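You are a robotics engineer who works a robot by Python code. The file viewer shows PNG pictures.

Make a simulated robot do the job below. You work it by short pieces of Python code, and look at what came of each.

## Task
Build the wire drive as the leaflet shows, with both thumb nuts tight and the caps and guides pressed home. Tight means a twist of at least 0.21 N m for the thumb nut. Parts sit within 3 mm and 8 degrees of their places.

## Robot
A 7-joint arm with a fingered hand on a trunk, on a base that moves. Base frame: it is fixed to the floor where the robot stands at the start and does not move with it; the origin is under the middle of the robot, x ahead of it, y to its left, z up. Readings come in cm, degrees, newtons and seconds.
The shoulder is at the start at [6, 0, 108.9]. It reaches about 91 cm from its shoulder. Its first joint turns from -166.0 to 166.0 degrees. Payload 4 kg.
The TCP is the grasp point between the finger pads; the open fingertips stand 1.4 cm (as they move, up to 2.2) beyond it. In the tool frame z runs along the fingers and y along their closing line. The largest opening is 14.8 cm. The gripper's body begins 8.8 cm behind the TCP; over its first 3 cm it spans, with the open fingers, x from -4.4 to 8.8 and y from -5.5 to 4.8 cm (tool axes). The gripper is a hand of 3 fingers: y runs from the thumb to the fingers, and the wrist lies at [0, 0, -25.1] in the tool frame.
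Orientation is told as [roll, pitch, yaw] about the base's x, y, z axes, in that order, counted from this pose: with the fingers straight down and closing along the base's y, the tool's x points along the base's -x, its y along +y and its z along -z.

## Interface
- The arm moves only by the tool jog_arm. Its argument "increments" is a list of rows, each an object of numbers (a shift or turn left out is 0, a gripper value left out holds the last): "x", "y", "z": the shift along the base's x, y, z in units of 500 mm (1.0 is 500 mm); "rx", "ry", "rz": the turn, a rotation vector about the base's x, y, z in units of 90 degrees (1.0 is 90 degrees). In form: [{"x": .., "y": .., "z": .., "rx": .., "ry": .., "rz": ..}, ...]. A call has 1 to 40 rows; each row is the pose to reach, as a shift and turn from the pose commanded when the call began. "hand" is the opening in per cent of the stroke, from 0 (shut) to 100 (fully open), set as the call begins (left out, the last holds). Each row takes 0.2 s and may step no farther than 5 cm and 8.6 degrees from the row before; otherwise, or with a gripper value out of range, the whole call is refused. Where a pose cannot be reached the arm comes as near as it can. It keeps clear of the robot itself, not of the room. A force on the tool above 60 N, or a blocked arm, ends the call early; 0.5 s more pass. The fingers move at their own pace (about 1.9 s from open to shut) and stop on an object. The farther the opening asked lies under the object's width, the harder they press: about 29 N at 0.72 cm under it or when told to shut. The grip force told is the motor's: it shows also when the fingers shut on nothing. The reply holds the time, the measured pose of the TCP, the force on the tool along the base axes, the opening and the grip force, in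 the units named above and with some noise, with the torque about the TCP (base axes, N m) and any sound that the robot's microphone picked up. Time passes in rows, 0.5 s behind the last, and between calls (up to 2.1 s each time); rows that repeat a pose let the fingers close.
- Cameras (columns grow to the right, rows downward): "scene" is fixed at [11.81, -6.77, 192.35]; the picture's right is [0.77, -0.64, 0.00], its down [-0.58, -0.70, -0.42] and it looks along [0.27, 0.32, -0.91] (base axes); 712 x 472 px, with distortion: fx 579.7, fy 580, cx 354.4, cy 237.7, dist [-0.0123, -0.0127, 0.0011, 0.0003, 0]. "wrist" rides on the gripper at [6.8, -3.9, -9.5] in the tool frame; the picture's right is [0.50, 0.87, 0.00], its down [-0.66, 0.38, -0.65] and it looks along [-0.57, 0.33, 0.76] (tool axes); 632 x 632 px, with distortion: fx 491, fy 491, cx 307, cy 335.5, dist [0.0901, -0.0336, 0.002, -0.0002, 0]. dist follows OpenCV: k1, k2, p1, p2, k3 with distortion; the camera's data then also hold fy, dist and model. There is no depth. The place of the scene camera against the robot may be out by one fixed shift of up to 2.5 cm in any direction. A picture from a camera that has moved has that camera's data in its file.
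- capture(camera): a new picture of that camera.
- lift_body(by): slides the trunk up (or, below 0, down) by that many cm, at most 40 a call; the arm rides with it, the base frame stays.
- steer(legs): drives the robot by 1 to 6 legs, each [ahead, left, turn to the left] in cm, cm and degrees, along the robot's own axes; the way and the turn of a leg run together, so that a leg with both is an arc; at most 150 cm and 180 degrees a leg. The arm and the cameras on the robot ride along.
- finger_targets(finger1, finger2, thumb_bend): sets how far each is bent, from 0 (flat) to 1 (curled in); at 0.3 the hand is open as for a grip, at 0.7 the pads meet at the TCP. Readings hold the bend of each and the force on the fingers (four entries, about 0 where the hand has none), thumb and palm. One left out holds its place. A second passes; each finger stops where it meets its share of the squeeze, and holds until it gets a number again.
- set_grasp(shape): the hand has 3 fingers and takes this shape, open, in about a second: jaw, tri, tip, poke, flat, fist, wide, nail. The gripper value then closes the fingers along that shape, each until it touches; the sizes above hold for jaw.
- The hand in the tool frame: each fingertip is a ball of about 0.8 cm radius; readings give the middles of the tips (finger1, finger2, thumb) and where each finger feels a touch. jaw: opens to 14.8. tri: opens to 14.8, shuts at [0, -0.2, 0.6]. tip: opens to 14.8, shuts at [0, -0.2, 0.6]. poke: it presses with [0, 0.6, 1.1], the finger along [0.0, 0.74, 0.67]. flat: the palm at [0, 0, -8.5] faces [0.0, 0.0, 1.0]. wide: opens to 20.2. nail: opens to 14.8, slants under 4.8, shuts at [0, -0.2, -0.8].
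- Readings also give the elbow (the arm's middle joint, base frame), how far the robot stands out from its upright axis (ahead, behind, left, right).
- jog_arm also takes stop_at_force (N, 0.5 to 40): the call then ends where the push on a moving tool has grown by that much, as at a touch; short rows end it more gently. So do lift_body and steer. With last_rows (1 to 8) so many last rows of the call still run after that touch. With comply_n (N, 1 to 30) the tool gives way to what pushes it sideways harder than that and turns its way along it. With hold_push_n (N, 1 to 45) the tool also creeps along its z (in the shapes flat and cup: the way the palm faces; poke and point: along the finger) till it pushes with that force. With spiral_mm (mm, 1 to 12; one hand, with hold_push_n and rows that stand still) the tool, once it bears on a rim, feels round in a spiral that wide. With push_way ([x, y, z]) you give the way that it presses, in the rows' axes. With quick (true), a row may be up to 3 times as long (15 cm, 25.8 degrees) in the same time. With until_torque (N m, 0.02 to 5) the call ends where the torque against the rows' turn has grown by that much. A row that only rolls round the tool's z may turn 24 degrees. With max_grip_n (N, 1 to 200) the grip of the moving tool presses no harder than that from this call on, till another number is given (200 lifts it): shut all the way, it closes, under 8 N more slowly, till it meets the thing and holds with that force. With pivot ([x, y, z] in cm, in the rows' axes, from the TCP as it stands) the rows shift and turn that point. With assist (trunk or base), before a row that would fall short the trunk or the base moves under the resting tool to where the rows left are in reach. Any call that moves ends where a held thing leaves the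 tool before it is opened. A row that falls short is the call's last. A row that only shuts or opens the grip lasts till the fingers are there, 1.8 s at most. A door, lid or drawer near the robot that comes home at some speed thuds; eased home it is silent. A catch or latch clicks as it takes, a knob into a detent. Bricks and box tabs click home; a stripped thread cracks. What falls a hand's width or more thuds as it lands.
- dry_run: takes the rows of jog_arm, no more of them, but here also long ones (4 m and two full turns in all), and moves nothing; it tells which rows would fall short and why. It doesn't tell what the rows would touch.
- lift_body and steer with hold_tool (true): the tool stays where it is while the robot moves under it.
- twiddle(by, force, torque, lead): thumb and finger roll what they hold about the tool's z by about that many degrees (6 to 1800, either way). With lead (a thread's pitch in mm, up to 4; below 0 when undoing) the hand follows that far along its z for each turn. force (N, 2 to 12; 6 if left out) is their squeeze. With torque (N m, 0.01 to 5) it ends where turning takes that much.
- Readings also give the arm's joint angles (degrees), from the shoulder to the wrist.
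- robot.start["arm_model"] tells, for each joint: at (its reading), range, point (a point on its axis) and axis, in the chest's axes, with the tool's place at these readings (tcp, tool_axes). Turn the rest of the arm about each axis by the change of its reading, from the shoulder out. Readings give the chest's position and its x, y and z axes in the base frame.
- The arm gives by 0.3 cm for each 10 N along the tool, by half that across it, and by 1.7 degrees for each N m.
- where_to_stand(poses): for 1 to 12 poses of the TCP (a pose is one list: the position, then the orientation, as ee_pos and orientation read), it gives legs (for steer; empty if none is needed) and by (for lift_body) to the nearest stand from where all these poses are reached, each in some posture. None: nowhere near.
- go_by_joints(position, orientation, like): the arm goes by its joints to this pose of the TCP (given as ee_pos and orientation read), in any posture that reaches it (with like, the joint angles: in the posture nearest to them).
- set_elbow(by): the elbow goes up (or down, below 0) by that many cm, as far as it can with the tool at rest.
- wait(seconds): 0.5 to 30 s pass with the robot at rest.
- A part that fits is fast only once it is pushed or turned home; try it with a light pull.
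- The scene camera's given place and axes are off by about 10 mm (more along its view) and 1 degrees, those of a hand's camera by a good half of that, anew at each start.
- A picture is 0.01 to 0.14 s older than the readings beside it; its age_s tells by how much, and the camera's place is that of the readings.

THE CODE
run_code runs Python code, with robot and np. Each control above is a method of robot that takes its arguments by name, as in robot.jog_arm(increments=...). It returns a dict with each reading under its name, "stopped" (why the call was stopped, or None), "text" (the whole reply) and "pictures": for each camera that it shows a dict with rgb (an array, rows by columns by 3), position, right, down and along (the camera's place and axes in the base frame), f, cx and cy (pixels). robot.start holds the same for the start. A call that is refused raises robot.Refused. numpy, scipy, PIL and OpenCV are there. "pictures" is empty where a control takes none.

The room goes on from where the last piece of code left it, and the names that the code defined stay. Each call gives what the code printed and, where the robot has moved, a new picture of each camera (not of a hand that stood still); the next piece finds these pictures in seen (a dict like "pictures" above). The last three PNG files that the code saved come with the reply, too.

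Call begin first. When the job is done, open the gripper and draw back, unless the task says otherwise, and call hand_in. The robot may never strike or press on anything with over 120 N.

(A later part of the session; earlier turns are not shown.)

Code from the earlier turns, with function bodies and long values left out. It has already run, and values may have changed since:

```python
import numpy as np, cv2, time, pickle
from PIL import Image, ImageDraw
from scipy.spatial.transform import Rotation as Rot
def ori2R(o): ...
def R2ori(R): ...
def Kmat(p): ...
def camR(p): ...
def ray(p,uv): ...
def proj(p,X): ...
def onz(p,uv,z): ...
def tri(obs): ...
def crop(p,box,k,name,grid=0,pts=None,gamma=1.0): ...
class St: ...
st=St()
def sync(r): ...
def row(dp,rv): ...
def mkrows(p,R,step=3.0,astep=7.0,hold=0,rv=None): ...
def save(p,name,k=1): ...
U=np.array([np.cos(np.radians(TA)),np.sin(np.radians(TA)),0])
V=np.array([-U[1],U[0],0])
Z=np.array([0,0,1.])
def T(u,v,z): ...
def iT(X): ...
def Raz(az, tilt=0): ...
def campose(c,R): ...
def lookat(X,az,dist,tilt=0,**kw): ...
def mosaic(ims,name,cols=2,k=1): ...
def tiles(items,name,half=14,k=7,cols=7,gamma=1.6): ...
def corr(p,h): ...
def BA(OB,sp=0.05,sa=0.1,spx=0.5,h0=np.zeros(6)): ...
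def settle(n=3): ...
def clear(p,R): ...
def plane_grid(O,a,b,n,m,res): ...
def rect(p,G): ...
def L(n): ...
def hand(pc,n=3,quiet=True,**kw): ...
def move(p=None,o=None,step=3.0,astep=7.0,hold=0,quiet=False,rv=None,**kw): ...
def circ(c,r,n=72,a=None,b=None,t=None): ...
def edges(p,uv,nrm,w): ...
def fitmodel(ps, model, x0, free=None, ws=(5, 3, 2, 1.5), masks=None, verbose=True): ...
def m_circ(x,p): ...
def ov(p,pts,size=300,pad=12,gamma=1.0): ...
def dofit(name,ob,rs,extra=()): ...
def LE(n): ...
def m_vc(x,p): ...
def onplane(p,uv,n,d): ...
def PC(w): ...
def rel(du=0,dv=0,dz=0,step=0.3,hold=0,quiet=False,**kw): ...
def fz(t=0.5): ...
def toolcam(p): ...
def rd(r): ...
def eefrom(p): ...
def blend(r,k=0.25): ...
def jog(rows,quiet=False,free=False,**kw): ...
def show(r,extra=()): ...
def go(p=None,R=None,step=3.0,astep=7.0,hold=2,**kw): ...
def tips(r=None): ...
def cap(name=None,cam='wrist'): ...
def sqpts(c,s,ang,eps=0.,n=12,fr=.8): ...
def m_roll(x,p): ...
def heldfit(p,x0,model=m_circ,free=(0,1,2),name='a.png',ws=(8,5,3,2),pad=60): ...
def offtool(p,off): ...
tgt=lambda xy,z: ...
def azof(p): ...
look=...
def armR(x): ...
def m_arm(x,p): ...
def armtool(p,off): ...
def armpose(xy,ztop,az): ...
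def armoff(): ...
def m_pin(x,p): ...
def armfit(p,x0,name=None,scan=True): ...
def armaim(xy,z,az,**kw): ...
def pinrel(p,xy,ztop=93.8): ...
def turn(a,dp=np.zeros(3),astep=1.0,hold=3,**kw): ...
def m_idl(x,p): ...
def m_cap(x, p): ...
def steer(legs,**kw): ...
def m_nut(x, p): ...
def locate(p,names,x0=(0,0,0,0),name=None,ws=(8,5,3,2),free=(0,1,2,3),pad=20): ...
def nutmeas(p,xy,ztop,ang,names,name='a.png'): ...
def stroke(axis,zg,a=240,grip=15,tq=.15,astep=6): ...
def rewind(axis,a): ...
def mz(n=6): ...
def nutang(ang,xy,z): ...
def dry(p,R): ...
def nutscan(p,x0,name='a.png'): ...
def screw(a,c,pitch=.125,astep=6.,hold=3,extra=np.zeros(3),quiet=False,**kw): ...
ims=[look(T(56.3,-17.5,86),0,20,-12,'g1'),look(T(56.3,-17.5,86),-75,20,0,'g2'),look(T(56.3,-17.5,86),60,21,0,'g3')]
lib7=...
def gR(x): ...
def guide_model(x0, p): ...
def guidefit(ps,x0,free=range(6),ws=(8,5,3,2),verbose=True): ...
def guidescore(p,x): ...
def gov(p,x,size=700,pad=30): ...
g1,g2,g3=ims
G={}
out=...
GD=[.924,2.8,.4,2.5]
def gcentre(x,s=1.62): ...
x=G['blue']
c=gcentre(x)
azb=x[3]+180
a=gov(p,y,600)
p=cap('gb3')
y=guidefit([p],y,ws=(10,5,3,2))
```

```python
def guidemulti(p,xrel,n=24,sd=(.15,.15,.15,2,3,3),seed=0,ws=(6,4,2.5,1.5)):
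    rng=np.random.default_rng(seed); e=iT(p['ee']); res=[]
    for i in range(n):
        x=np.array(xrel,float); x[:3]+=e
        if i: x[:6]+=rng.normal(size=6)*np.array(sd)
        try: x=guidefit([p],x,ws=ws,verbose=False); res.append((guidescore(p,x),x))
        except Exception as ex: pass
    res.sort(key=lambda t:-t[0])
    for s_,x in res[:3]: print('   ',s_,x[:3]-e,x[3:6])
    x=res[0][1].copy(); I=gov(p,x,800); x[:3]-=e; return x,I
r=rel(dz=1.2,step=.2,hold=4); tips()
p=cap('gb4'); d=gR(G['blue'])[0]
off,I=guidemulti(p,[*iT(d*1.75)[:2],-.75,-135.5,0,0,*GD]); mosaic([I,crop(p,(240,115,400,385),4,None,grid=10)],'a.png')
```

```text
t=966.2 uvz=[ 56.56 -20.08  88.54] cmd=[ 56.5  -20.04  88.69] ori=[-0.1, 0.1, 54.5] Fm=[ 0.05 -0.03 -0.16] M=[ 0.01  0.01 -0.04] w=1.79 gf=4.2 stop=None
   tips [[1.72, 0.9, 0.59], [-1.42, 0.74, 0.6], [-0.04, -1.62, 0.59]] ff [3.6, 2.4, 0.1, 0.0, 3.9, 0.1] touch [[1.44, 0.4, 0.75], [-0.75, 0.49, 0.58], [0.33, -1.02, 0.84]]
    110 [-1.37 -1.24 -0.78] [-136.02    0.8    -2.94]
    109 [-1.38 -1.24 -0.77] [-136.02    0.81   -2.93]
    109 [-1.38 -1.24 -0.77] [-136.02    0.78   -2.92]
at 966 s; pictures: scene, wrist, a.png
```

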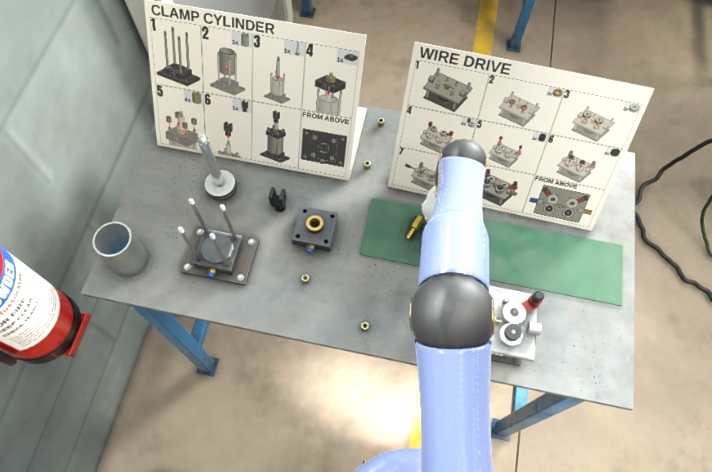

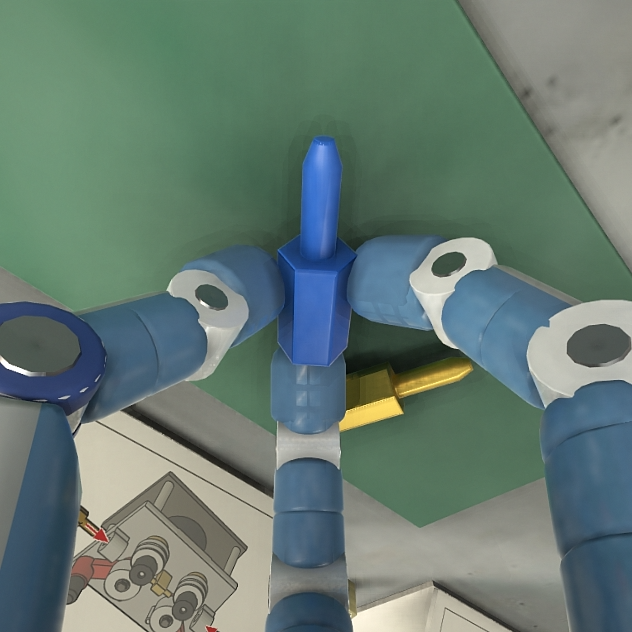

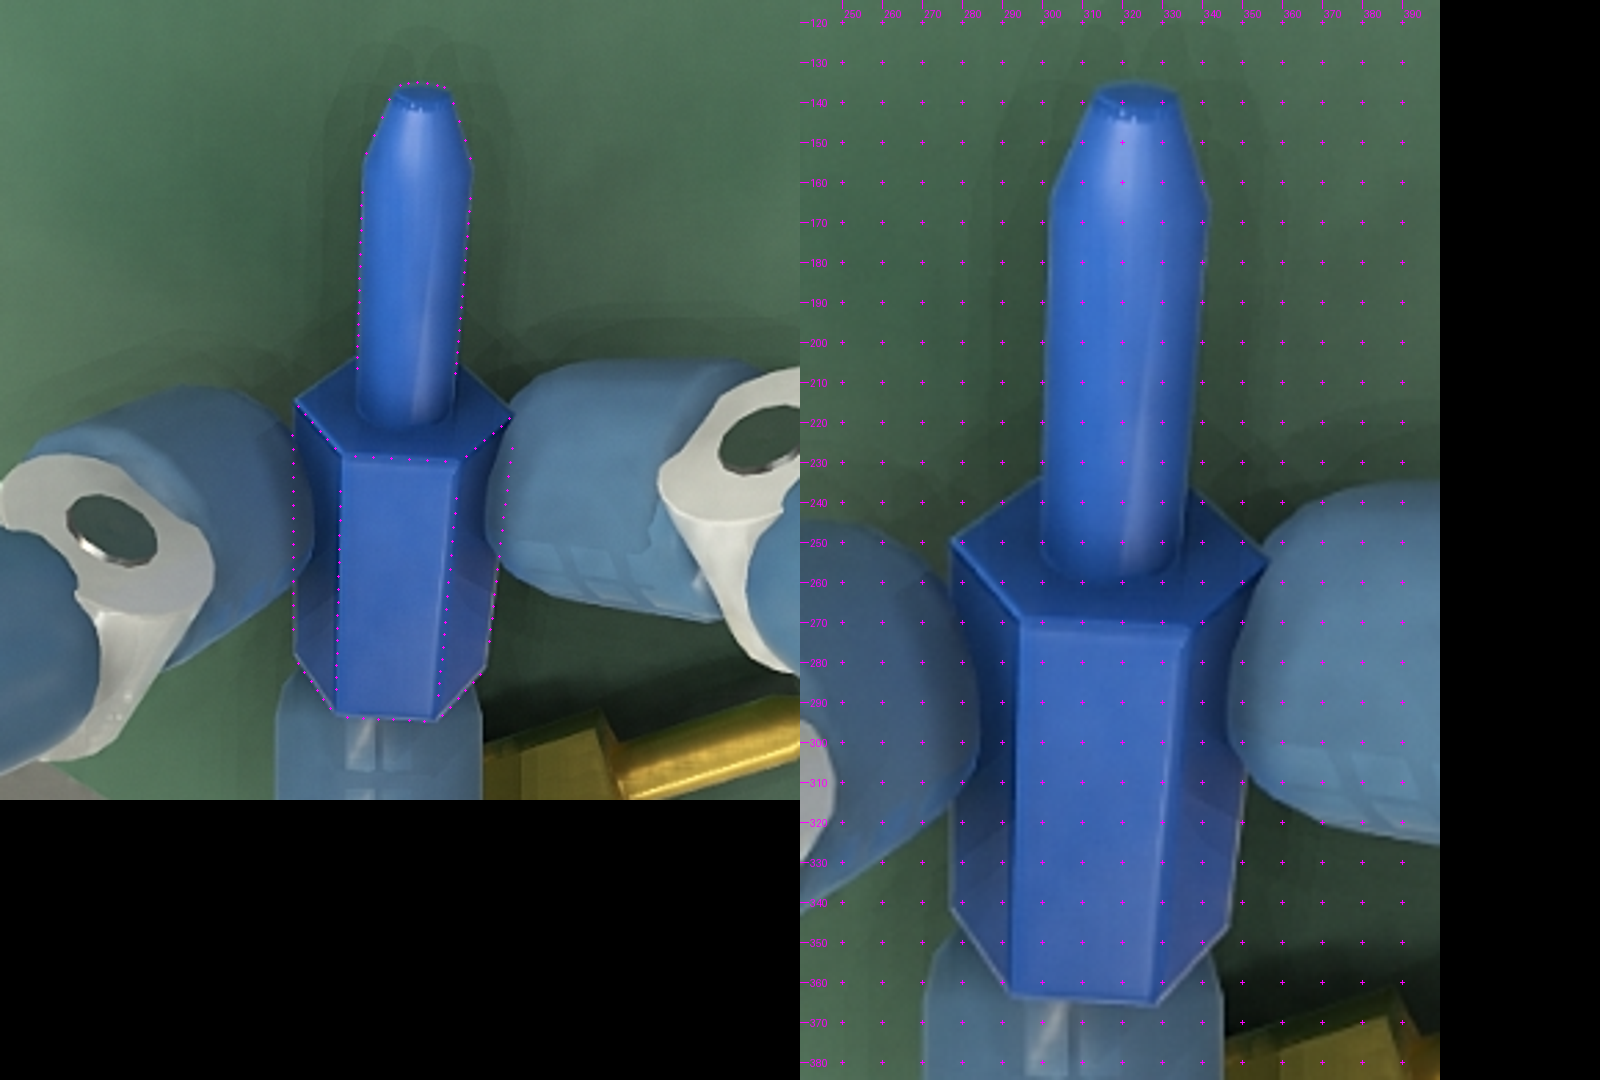

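```python
for i in range(2):
    fz(4); p=cap('gb5'); off,I=guidemulti(p,off,n=5,sd=(.05,.05,.05,1,1,1)); tips(); print(st.r['grip_force'])
I.save('a.png')
```

```text
108 [-1.38 -1.22 -0.8 ] [-135.25    2.34   -1.59]
    108 [-1.38 -1.22 -0.8 ] [-135.26    2.35   -1.59]
    97 [-1.37 -1.21 -0.83] [-135.27    2.58   -4.2 ]
   tips [[1.72, 0.9, 0.59], [-1.34, 0.82, 0.54], [0.02, -1.49, 0.57]] ff [4.0, 2.2, 0.1, 0.1, 4.1, 0.0] touch [[1.38, 0.42, 0.67], [-0.84, 0.46, 0.58], [0.3, -0.9, 0.65]]
4.5
    106 [-1.37 -1.22 -0.81] [-135.82    2.41   -1.98]
    106 [-1.37 -1.22 -0.81] [-135.82    2.41   -1.98]
    106 [-1.37 -1.22 -0.81] [-135.82    2.41   -1.97]
   tips [[1.72, 0.9, 0.59], [-1.34, 0.82, 0.54], [-0.04, -1.51, 0.48]] ff [4.1, 2.3, 0.0, 0.0, 4.3, 0.0] touch [[1.42, 0.35, 0.72], [-0.79, 0.46, 0.57], [0.31, -1.12, 0.64]]
4.6
at 974 s; pictures: scene, wrist, a.png
```

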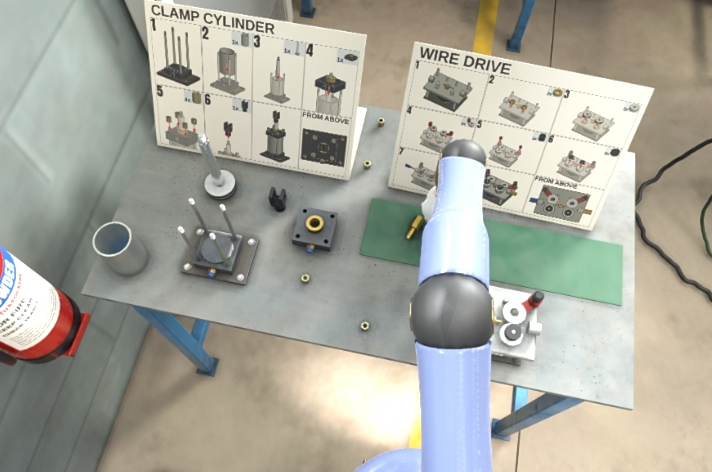

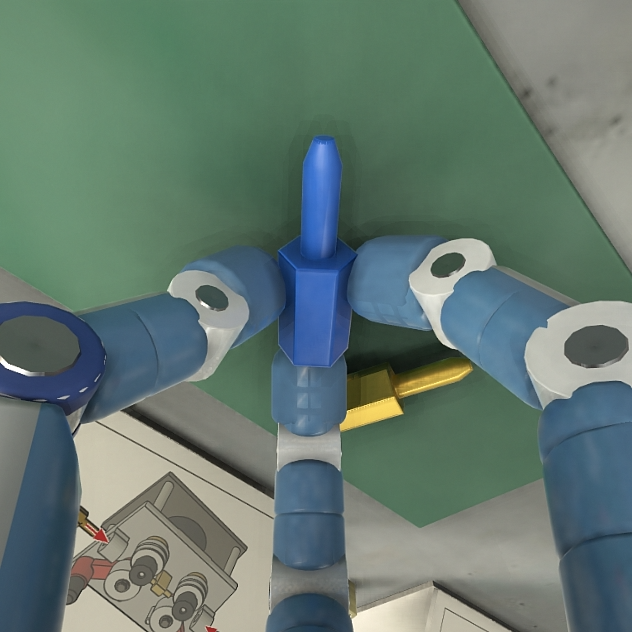

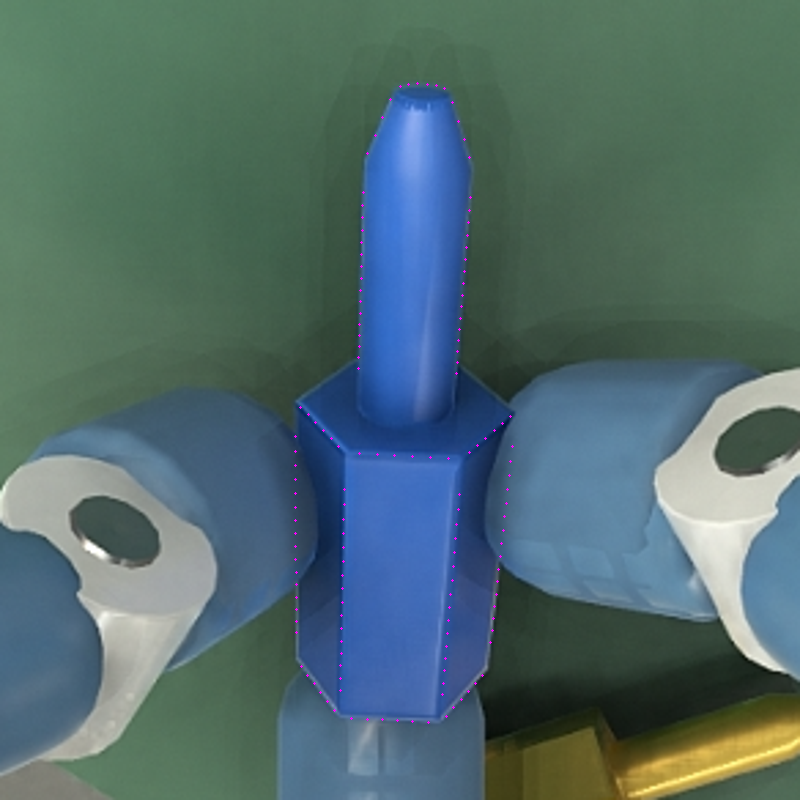

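```python
def gtool(p,off):
    Rt=ori2R(p['ori']); return Rt.T@np.array(gR(off)).T, Rt.T@T(*off[:3])
def gpose(sh,az,pitch=0,roll=0):
    Rd=np.array(gR([0,0,0,az,pitch,roll])).T; R=Rd@Rg.T; return T(*sh)-R@cg,R
def goff():
    d,l,n=(st.R@Rg).T; dd=iT(d)
    return np.r_[iT(st.R@cg),np.degrees(np.arctan2(dd[1],dd[0])),np.degrees(-np.arcsin(dd[2])),np.degrees(np.arcsin(l[2])),GD]
Rg,cg=gtool(p,off); print(goff())
rel(dv=2,dz=4.5,step=.4,quiet=True)
P,R=gpose((39.55,-16.5,92.61),-90.24); r=go(P,R,step=.6,astep=1.6,hold=4); print(r['joint angles']); tips()
p=cap('gb6'); off,I=guidemulti(p,goff(),n=6,sd=(.05,.05,.05,1,1,1)); Rg,cg=gtool(p,off)
P,R=gpose((39.55,-18.8,92.61),-90.24); r=go(P,R,step=.3,astep=.6,hold=4,stop_at_force=2.5)
p=cap('gb7'); off,I=guidemulti(p,goff(),n=6,sd=(.05,.05,.05,1,1,1)); Rg,cg=gtool(p,off); I.save('a.png')
```

```text
[  -1.37   -1.21   -0.81 -135.98    2.39   -1.97    0.92    2.8     0.4     2.5 ]
t=983.8 uvz=[ 39.59 -14.8   93.1 ] cmd=[ 39.61 -14.68  93.28] ori=[-2.9, 1.4, 99.9] Fm=[-0.13 -0.01 -0.21] M=[ 0.02  0.04 -0.01] w=1.84 gf=4.7 stop=None
[-28.3, 23.0, -10.1, 112.8, 1.2, 43.6, -133.2]
   tips [[1.59, 0.82, 0.6], [-1.46, 0.71, 0.54], [-0.05, -1.62, 0.48]] ff [4.8, 2.3, 0.0, 0.0, 4.6, 0.0] touch [[1.44, 0.38, 0.78], [-0.81, 0.42, 0.58], [0.27, -1.14, 0.8]]
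    110 [-0.01 -1.87 -0.87] [-89.71   1.58  -2.18]
    110 [-0.01 -1.87 -0.87] [-89.73   1.48  -2.13]
    110 [-0.01 -1.87 -0.87] [-89.72   1.49  -2.13]
t=986.5 uvz=[ 39.57 -16.91  93.34] cmd=[ 39.55 -16.91  93.41] ori=[-5.5, 1.8, 99.6] Fm=[0.06 0.01 0.07] M=[ 0.    0.02 -0.02] w=1.84 gf=5.0 stop=None
    114 [ 0.01 -1.9  -0.82] [-90.11   0.12  -0.32]
    114 [ 0.01 -1.9  -0.82] [-90.1    0.15  -0.32]
    114 [ 0.01 -1.9  -0.82] [-90.13  -0.06  -0.36]
at 987 s; pictures: scene, wrist, a.png
```

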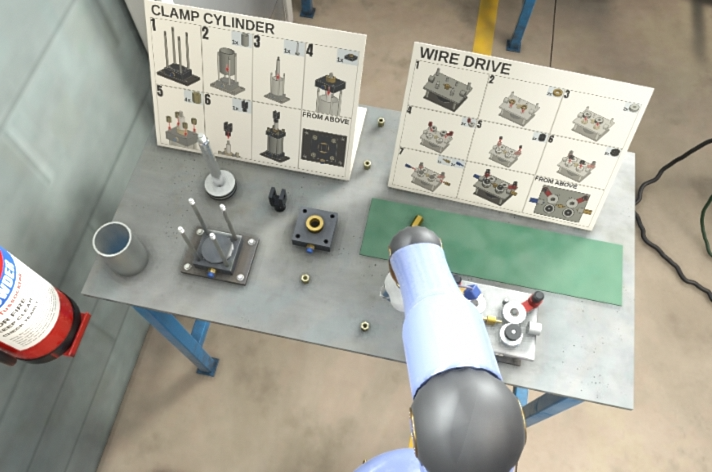

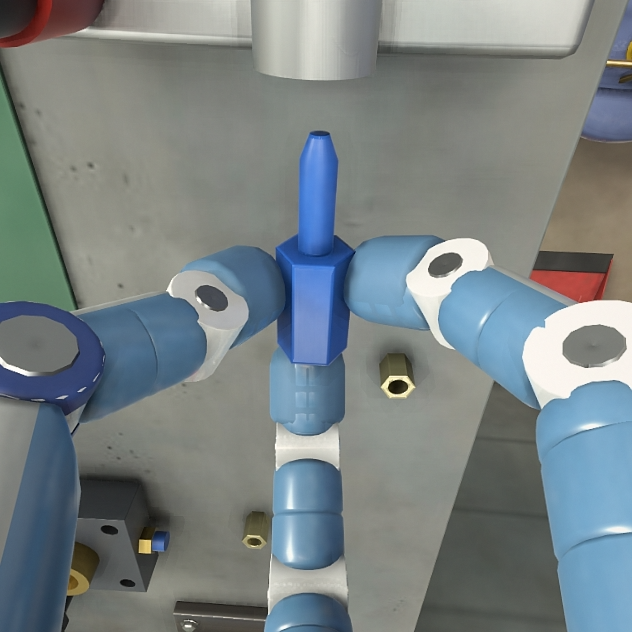

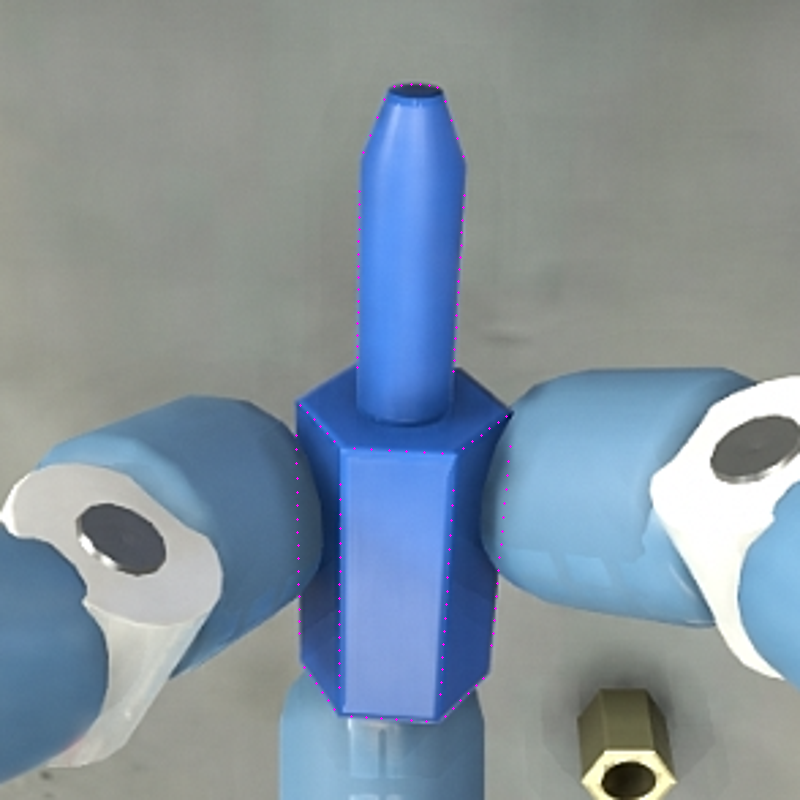

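```python
def blockfit(p,c0,sgn,name=None,r=1.1,free=(0,1,2)):
    # c0: centre of the outer face; sgn: +1 if the outer face looks to +v
    a=np.radians(-.24); ax=(V*np.cos(a)-U*np.sin(a))*sgn; s=np.cross(ax,Z)
    def m(x,p_):
        c=T(*x[:3]); w=np.array(p['position'])-c; w-=ax*(w@ax); D=np.linalg.norm(w); w/=D; l=np.cross(ax,w); th=np.arccos(r/D); tt=np.linspace(.1,1.7,20)
        f=lambda e: np.vstack([c+r*(w*np.cos(th)+sg*l*np.sin(th))-(tt+e)[:,None]*ax for sg in (1,-1)]+[circ(c,r,a=w,b=l,t=np.linspace(-1.2,1.2,40)+e)])
        return f(0),f(.01)
    x=fitmodel([p],m,c0,free=free,ws=(10,6,3,2))
    if name: ov(p,m(x,p)[0],700,30).save(name)
    return x
def gerr(p,off,c0,sgn,name='b.png'):
    e=iT(p['ee']); b=blockfit(p,c0,sgn,name); d=iT(gR(off)[0]); tip=off[:3]+2.5*d
    print('hole rel',b-e,'tip rel',tip,'hole-tip',b-e-tip,'| by cmd: hole-tip',np.array(c0)-iT(st.p)-tip); return b-e-tip
hL=(39.55,-22.53,92.61); hR=(39.48,-39.35,92.61)
err=gerr(p,off,hL,1)
```

```text
fit [ 39.63 -22.52  92.67] med res 0.07 n 56
hole rel [ 0.14 -5.53 -0.69] tip rel [ 0.   -4.4  -0.82] hole-tip [ 0.13 -1.14  0.13] | by cmd: hole-tip [-0.   -1.22  0.03]
at 987 s; pictures: b.png
```

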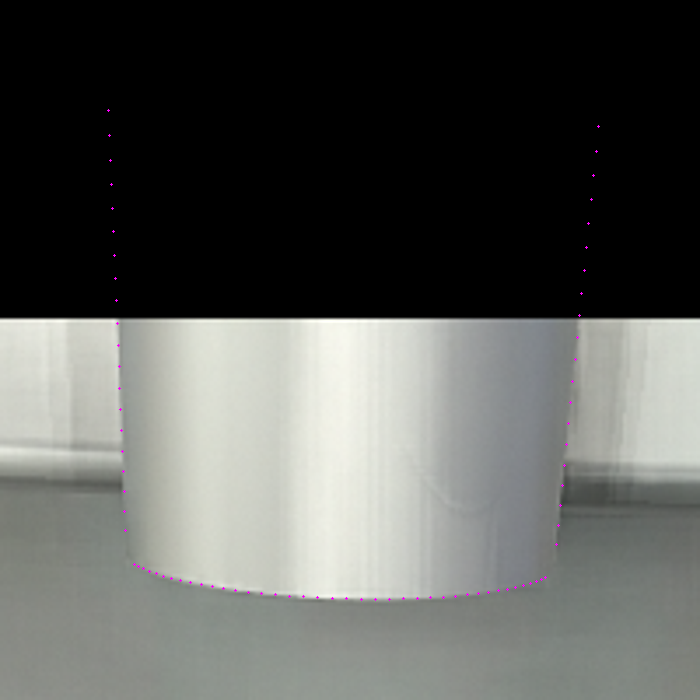

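```python
import inspect
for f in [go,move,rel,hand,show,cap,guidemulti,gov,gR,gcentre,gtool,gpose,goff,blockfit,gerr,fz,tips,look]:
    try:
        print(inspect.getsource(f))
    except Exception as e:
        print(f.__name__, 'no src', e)
import os
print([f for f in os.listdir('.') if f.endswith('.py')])
print(iT(st.p), err)
```

```text
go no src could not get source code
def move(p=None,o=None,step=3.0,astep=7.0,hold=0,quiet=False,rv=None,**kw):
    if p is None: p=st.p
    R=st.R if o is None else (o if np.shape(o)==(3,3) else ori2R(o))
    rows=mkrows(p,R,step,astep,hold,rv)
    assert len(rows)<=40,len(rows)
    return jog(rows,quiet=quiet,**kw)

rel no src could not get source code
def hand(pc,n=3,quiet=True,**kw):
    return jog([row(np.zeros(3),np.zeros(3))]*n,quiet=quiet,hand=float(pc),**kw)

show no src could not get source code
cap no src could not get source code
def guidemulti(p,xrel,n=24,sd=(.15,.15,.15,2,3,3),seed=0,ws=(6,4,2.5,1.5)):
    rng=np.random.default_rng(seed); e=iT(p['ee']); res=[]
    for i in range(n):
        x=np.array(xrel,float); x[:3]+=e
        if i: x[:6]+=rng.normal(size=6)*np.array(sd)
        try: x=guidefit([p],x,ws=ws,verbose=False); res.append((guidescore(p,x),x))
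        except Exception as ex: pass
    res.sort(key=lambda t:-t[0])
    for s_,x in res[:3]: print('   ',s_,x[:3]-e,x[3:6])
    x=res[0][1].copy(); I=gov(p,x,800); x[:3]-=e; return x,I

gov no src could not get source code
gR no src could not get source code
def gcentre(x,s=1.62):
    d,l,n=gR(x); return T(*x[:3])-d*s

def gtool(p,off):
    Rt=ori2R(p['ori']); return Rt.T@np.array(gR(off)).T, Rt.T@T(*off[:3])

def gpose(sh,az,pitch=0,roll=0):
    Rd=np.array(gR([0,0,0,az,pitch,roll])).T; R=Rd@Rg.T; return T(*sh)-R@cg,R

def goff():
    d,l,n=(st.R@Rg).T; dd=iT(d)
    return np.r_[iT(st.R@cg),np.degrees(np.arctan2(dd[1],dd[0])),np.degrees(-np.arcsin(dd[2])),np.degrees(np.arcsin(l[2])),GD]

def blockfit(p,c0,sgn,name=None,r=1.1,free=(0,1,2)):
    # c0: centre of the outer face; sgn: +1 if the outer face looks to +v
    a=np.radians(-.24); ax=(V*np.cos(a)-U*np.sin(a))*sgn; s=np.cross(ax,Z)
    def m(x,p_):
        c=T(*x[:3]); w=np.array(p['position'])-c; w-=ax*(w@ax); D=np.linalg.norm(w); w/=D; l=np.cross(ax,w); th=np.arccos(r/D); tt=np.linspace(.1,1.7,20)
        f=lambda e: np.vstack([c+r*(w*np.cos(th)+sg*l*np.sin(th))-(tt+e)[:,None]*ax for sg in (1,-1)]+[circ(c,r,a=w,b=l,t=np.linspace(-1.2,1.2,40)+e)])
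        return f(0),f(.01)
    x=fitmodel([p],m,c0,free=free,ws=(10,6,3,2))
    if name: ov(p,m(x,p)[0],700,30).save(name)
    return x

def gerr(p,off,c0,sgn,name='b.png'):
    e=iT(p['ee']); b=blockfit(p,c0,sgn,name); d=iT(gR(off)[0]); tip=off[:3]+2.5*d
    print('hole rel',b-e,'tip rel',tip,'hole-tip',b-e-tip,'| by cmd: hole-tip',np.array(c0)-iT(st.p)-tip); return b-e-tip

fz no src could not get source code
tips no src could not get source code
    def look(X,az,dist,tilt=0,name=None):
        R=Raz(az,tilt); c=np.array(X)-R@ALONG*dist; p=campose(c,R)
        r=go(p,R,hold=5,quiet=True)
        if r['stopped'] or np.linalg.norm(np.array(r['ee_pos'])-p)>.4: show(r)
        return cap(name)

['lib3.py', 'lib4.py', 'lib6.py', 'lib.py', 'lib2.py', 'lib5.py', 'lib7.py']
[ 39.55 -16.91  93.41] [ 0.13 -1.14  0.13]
at 987 s; pictures: none, as the robot has not moved
```

```python
r=rel(.10,-.7,.08,step=.1,hold=4,stop_at_force=3)
p=cap('g1'); off,I=guidemulti(p,off,n=10); I.save('a.png'); err=gerr(p,off,hL,1)
```

```text
t=989.1 uvz=[ 39.58 -17.65  93.44] cmd=[ 39.65 -17.61  93.49] ori=[-5.5, 1.8, 99.6] Fm=[ 0.28  0.25 -0.12] M=[0.01 0.   0.  ] w=1.84 gf=4.6 stop=None
    111 [ 0.01 -1.9  -0.81] [-90.03   0.09  -0.29]
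    111 [ 0.01 -1.9  -0.81] [-90.03   0.1   -0.26]
    111 [ 0.01 -1.9  -0.81] [-90.03   0.15  -0.26]
   fit [ 39.71 -22.4   92.62] med res 0.06 n 70
hole rel [ 0.01 -4.89 -0.77] tip rel [ 0.01 -4.4  -0.82] hole-tip [-0.   -0.49  0.05] | by cmd: hole-tip [-0.11 -0.52 -0.06]
at 989 s; pictures: scene, wrist, a.png, b.png
```

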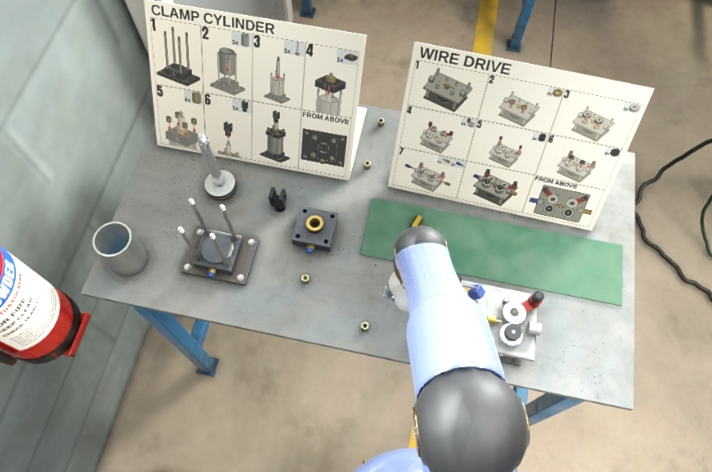

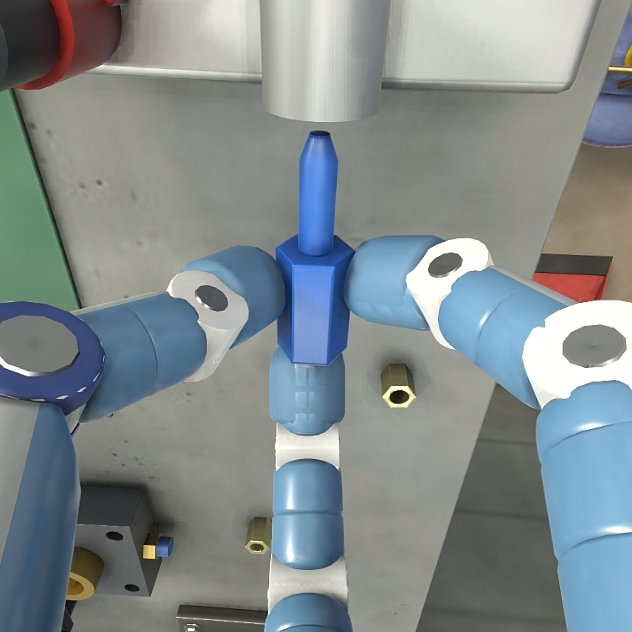

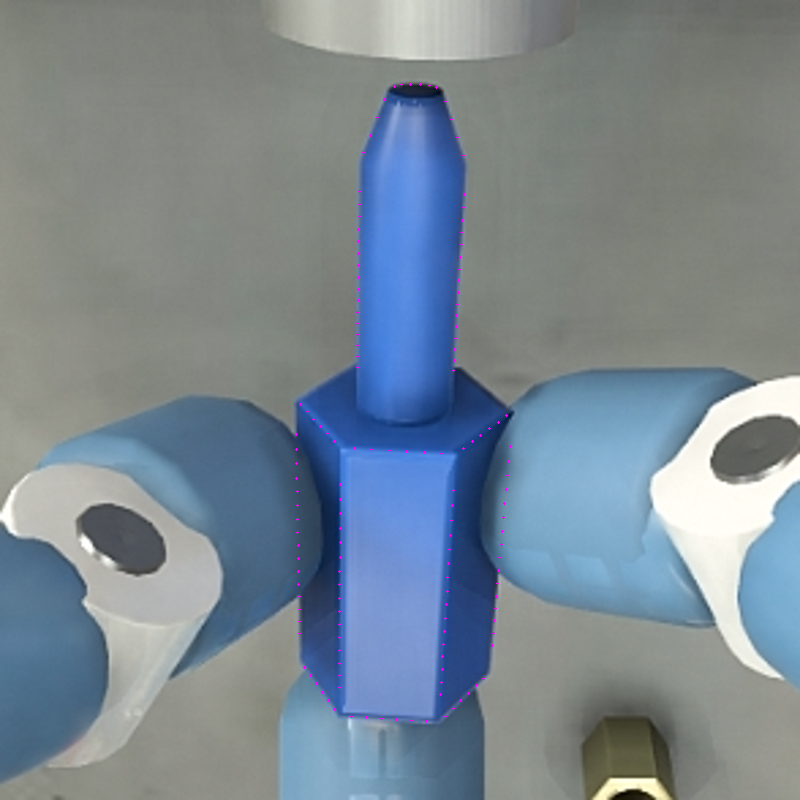

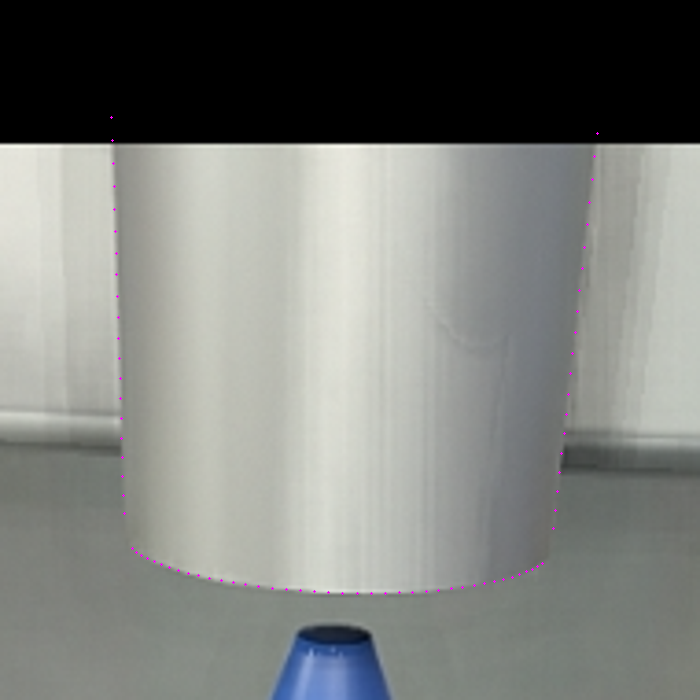

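```python
r=rel(0,-1.5,.02,step=.06,hold=4,stop_at_force=2.5)
print(r['text'])
p=cap('g2'); crop(p,(160,0,480,420),2.5,'a.png')
```

```text
t=995.3 uvz=[ 39.62 -19.19  93.39] cmd=[ 39.65 -19.11  93.51] ori=[-5.5, 1.8, 99.6] Fm=[-0.13 -0.02 -0.05] M=[ 0.02  0.01 -0.01] w=1.84 gf=5.3 stop=None
time: 995.3
ee_pos: [42.94, 9.72, 93.39]
orientation: [-5.5, 1.8, 99.6]
ft_force: [-0.5, 1.3, -0.7]
mean force: [-0.09, -0.1, -0.05]
wrist_torque: [0.01, 0.02, -0.01]
grip_width: 1.84
grip_force: 5.3
shape: tip
bend: [0.65, 0.66, 0.65]
finger forces: [4.9, 2.4, 0.0, 0.1, 4.6, 0.0]
fingertips: [[1.59, 0.82, 0.6], [-1.46, 0.71, 0.54], [-0.04, -1.47, 0.46]]
touch: [[1.38, 0.46, 0.69], [-0.79, 0.37, 0.56], [0.25, -1.12, 0.83]]
joint angles: [-25.2, 20.3, -11.8, 116.9, -1.4, 40.4, -135.5]
elbow: [24.29, -8.63, 139.48]
joints allow a turn about the tool's z of: [360.0, -90.0]
trunk travel left (down, up): [-52.6, 6.4]
robot x, y, heading: [12.35, -25.8, 38.7]
stands out: [51.5, 35.3, 34.0, 29.8]
chest position: [12.35, -25.76, 109.04]
chest axes: [[0.7802, 0.6256, -0.0001], [-0.6256, 0.7802, -0.0001], [0.0, 0.0001, 1.0]]
at 995 s; pictures: scene, wrist, a.png
```

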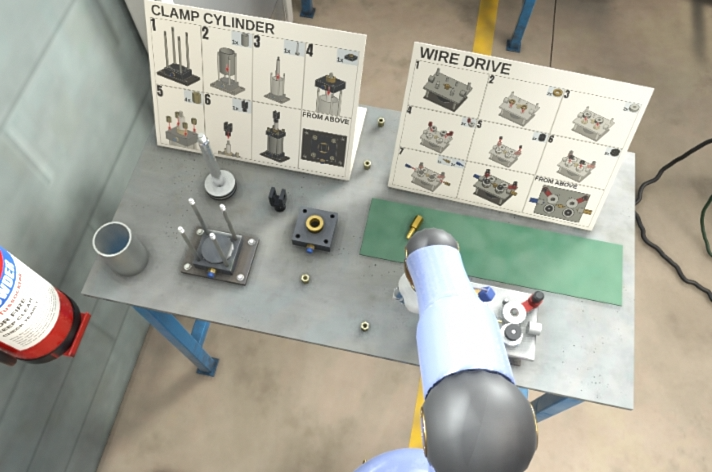

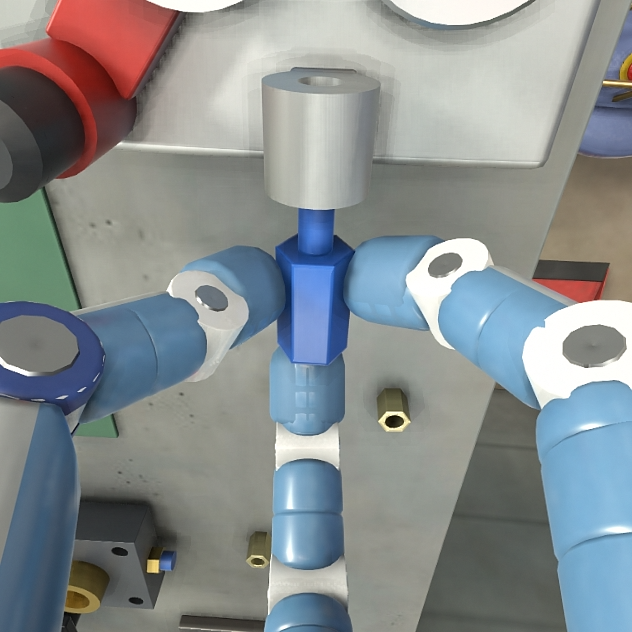

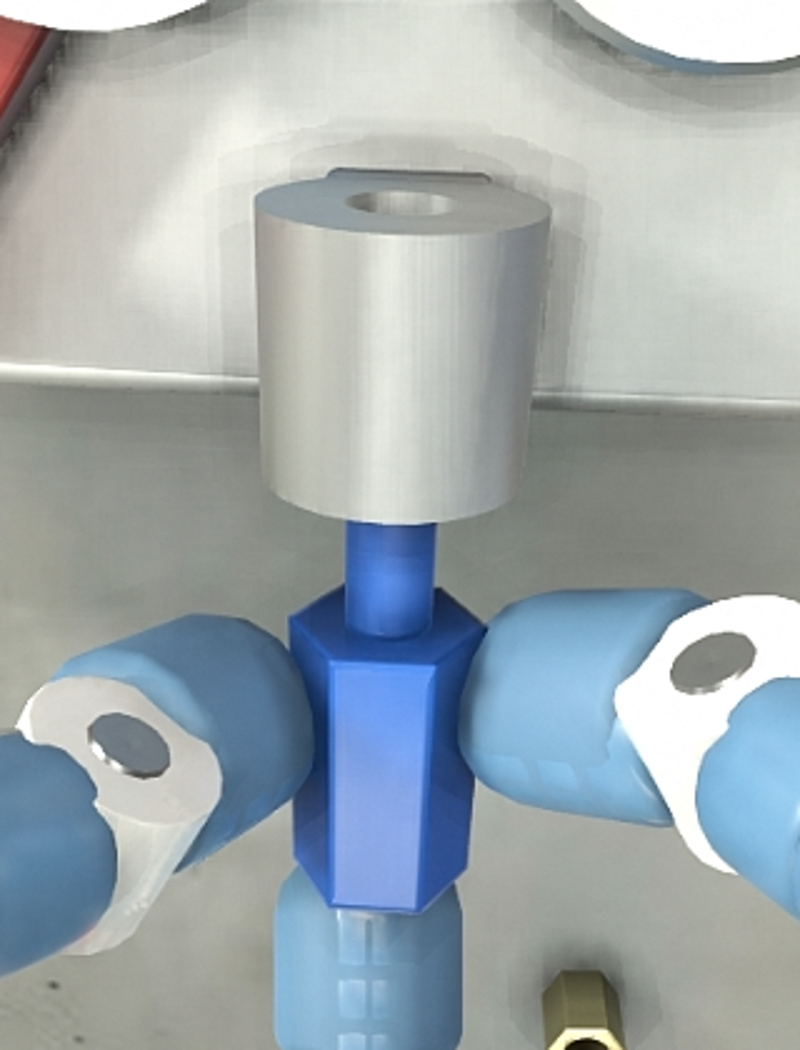

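```python
r=rel(0,-1.6,0,step=.05,hold=3,stop_at_force=3)
print(r['text'][:900])
p=cap('g3'); crop(p,(0,60,632,460),2,'a.png')
```

```text
t=1002.6 uvz=[ 39.69 -20.71  93.54] cmd=[ 39.65 -20.71  93.51] ori=[-5.5, 1.8, 99.6] Fm=[0.61 2.11 2.09] M=[-0.04  0.    0.03] w=1.61 gf=6.2 stop=stopped in row 34: the force on the tool changed by as much as was asked
   more: {'heard': 'snap'}
time: 1002.6
ee_pos: [43.94, 8.58, 93.54]
orientation: [-5.5, 1.8, 99.6]
ft_force: [-1.5, 1.4, 1.3]
mean force: [-0.84, 2.03, 2.09]
wrist_torque: [-0.03, -0.02, 0.03]
grip_width: 1.61
grip_force: 6.2
shape: tip
bend: [0.65, 0.66, 0.66]
finger forces: [5.6, 3.5, 0.0, 0.0, 5.4, 0.0]
fingertips: [[1.57, 0.9, 0.6], [-1.5, 0.7, 0.54], [-0.04, -1.49, 0.54]]
touch: [[1.33, 0.43, 0.9], [-0.91, 0.47, 0.6], [0.18, -1.05, 0.85]]
joint angles: [-23.4, 19.8, -11.9, 117.5, -1.4, 40.1, -137.6]
elbow: [24.5, -9.47, 139.79]
joints allow a turn about the tool's z of: [360.0, -90.0]
trunk travel left (down, up): [-52.6, 6.4]
robot x, y, heading: [12.35, -25.8, 38.7]
stands out: [51.4, 35.3, 34.0, 29.8]
chest position: [12.33, -25.76, 109.04]
chest axes: [[0.7802, 0.6255, 0.0], [-0.6255, 0.7802, -0.0002], [-0.0001, 0.0002, 1.0]]
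heard: snap
stopped in row 34: the force on the tool changed by as much as was
at 1003 s; pictures: scene, wrist, a.png
```

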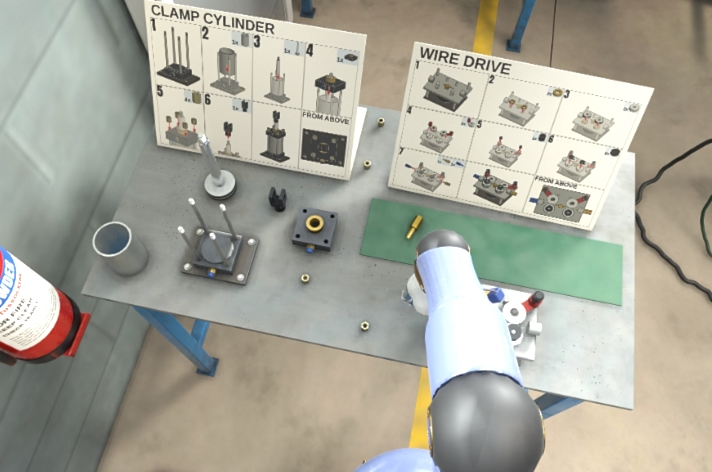

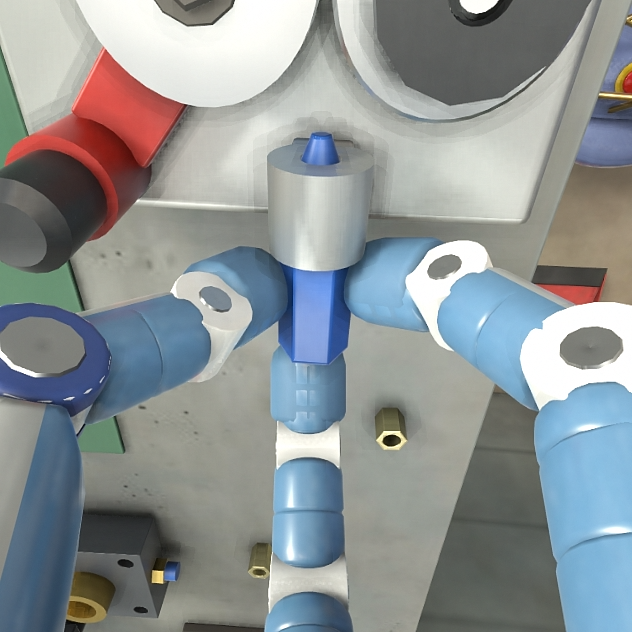

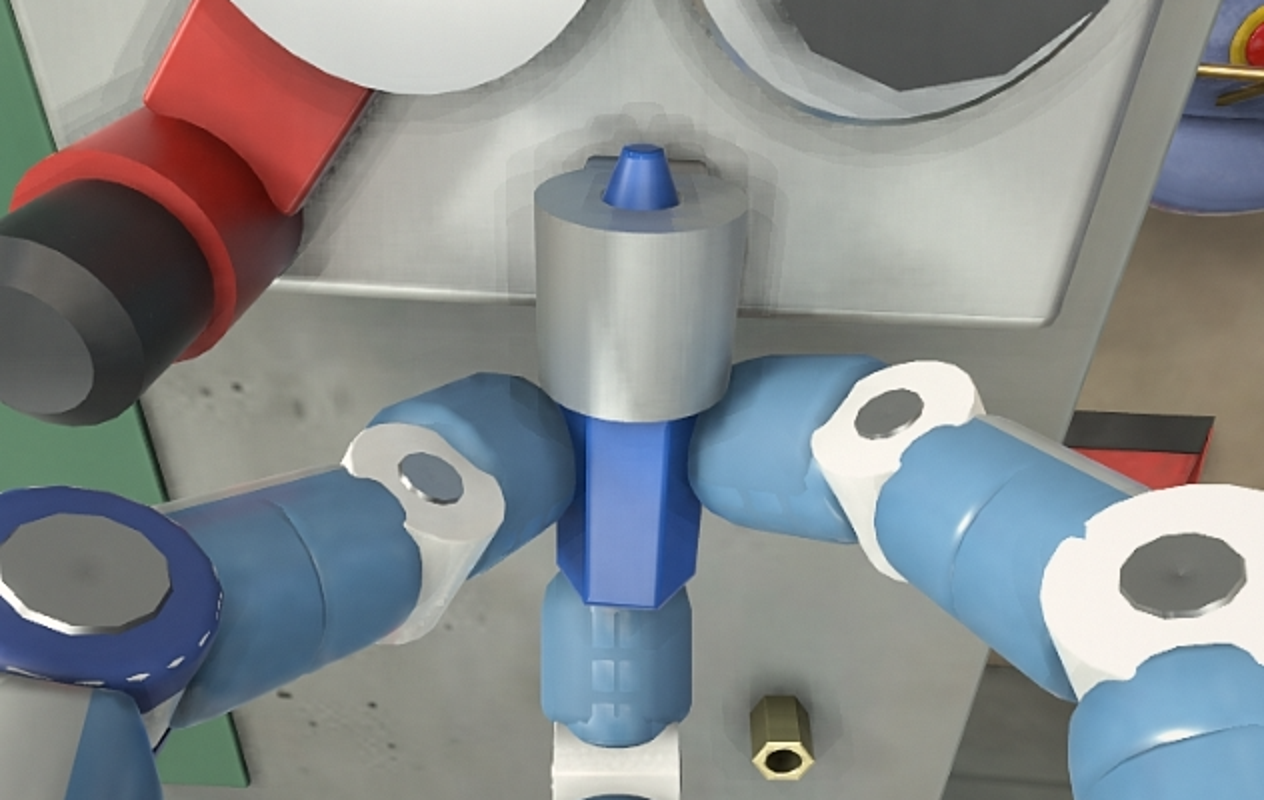

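```python
p0=st.p.copy()
r=rel(0,-.25,0,step=.04,hold=4,stop_at_force=6)
p=cap('g4')
r=rel(0,.25,0,step=.08,hold=4)
r=rel(0,.25,0,step=.04,hold=4,stop_at_force=4)
p2=cap('g5')
mosaic([crop(p,(220,100,420,400),3,None),crop(p2,(220,100,420,400),3,None)],'a.png') if False else None
A=crop(p,(220,100,420,400),3,None);B=crop(p2,(220,100,420,400),3,None)
I=Image.new('RGB',(1200,900));I.paste(A,(0,0));I.paste(B,(600,0));I.save('a.png')
```

```text
t=1005.0 uvz=[ 39.55 -20.74  93.35] cmd=[ 39.65 -20.96  93.51] ori=[-5.5, 1.7, 99.5] Fm=[1.31 6.05 0.79] M=[ 0.05 -0.    0.  ] w=1.74 gf=6.5 stop=None
t=1006.7 uvz=[ 39.63 -20.55  93.51] cmd=[ 39.65 -20.71  93.51] ori=[-5.4, 1.8, 99.5] Fm=[-0.14  2.16  0.31] M=[ 0.03  0.03 -0.01] w=1.79 gf=6.0 stop=None
t=1009.1 uvz=[ 39.59 -20.48  93.45] cmd=[ 39.65 -20.46  93.51] ori=[-5.4, 1.8, 99.4] Fm=[ 0.01 -2.46  0.58] M=[-0.02 -0.02 -0.03] w=1.77 gf=6.2 stop=None
at 1009 s; pictures: scene, wrist, a.png
```

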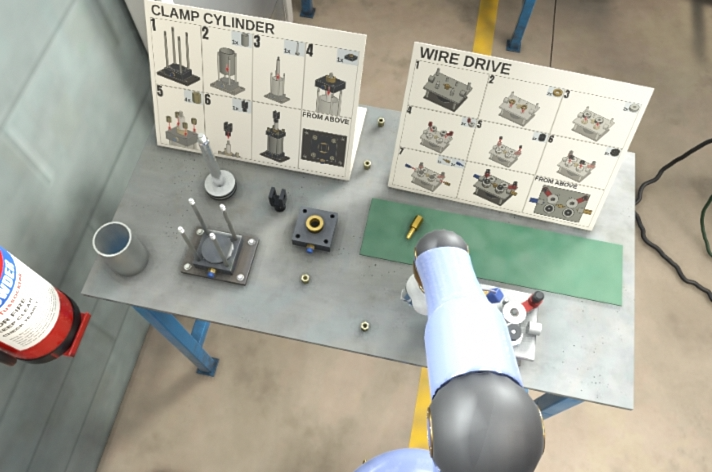

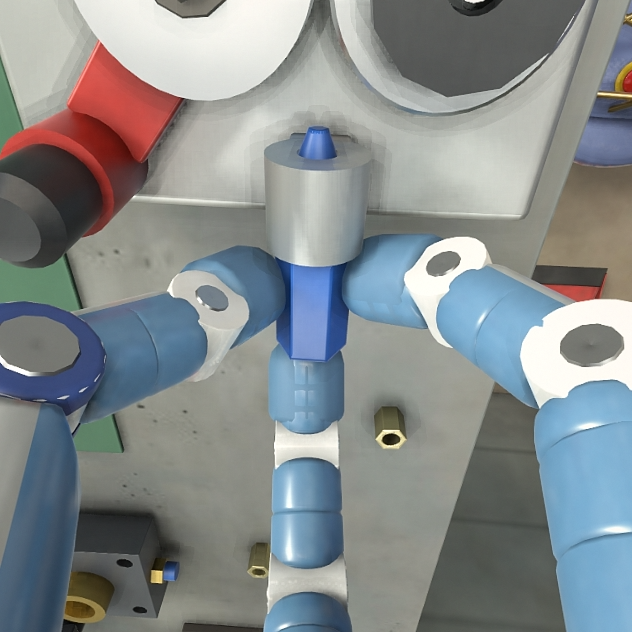

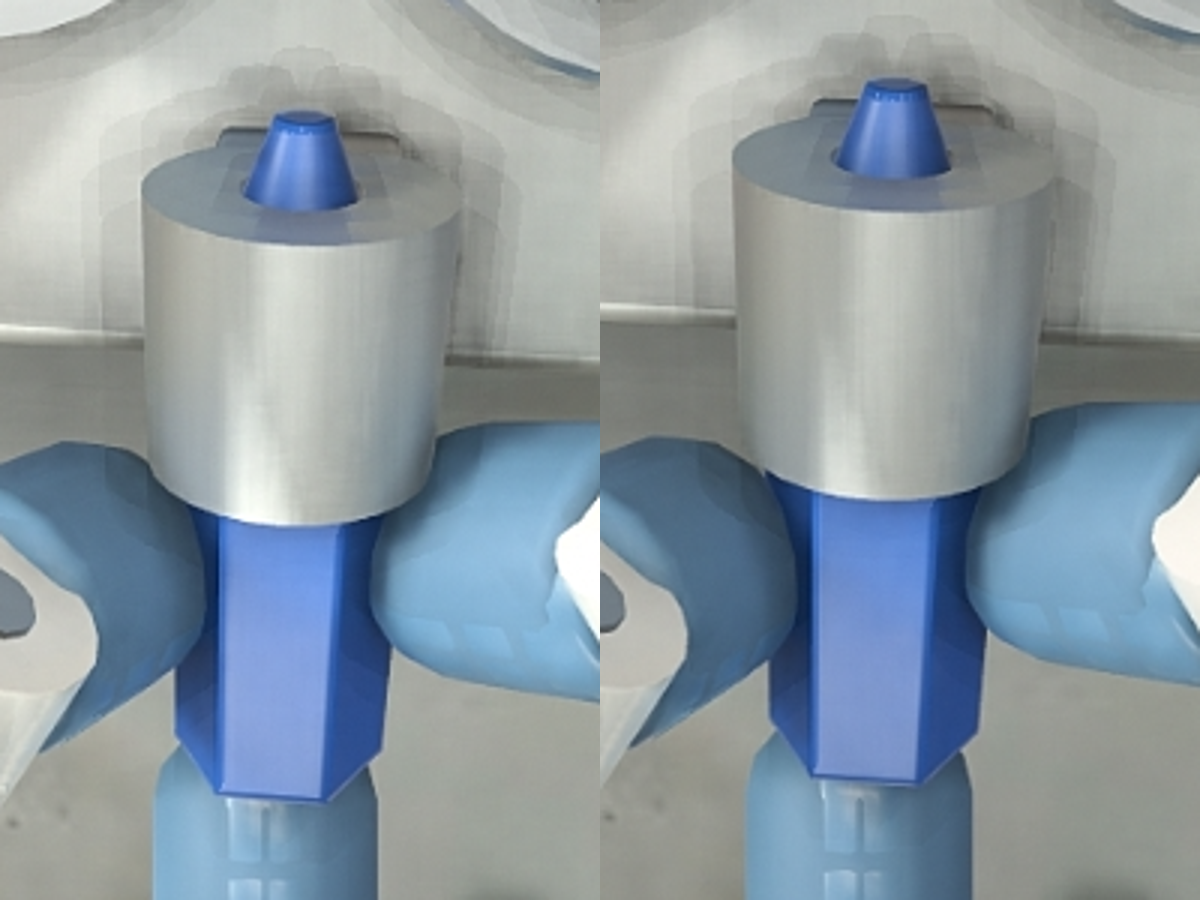

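```python
r=rel(0,-.13,-.02,step=.06,hold=2)
r=hand(PC(2.7),n=5,quiet=False)
print(r['finger forces'] if 'finger forces' in r else [k for k in r.keys()])
r=rel(0,.15,0,step=.1,hold=2,stop_at_force=3)
r=rel(0,0,2.0,step=.2,hold=1,stop_at_force=3)
if not r['stopped']:
    r=rel(0,1.5,6,step=.8,hold=3)
p=cap('g6')
```

```text
t=1010.2 uvz=[ 39.59 -20.5   93.46] cmd=[ 39.65 -20.59  93.49] ori=[-5.4, 1.8, 99.4] Fm=[-0.37 -0.87  0.66] M=[-0.02 -0.04 -0.03] w=1.77 gf=6.1 stop=None
t=1012.2 uvz=[ 39.6  -20.48  93.43] cmd=[ 39.65 -20.59  93.49] ori=[-5.4, 1.8, 99.5] Fm=[ 0.16 -0.25  0.56] M=[-0.01  0.01  0.03] w=2.7 gf=0.1 stop=None
[0.1, 0.0, 0.0, 0.1, 0.0, 0.1]
t=1013.2 uvz=[ 39.6  -20.54  93.54] cmd=[ 39.65 -20.44  93.49] ori=[-5.4, 1.8, 99.5] Fm=[ 0.4  -0.55 -0.32] M=[ 0.01  0.   -0.02] w=2.7 gf=0.0 stop=None
t=1015.6 uvz=[ 39.59 -20.37  95.37] cmd=[ 39.65 -20.44  95.49] ori=[-5.4, 1.8, 99.5] F=[-0.    0.64 -0.5 ] M=[-0.02  0.04 -0.01] w=2.7 gf=0.1 stop=None
t=1017.9 uvz=[ 39.62 -18.91 101.35] cmd=[ 39.65 -18.94 101.49] ori=[-5.4, 1.8, 99.5] Fm=[ 0.1   0.15 -0.11] M=[-0.02  0.02  0.01] w=2.7 gf=0.1 stop=None
at 1018 s; pictures: scene, wrist
```

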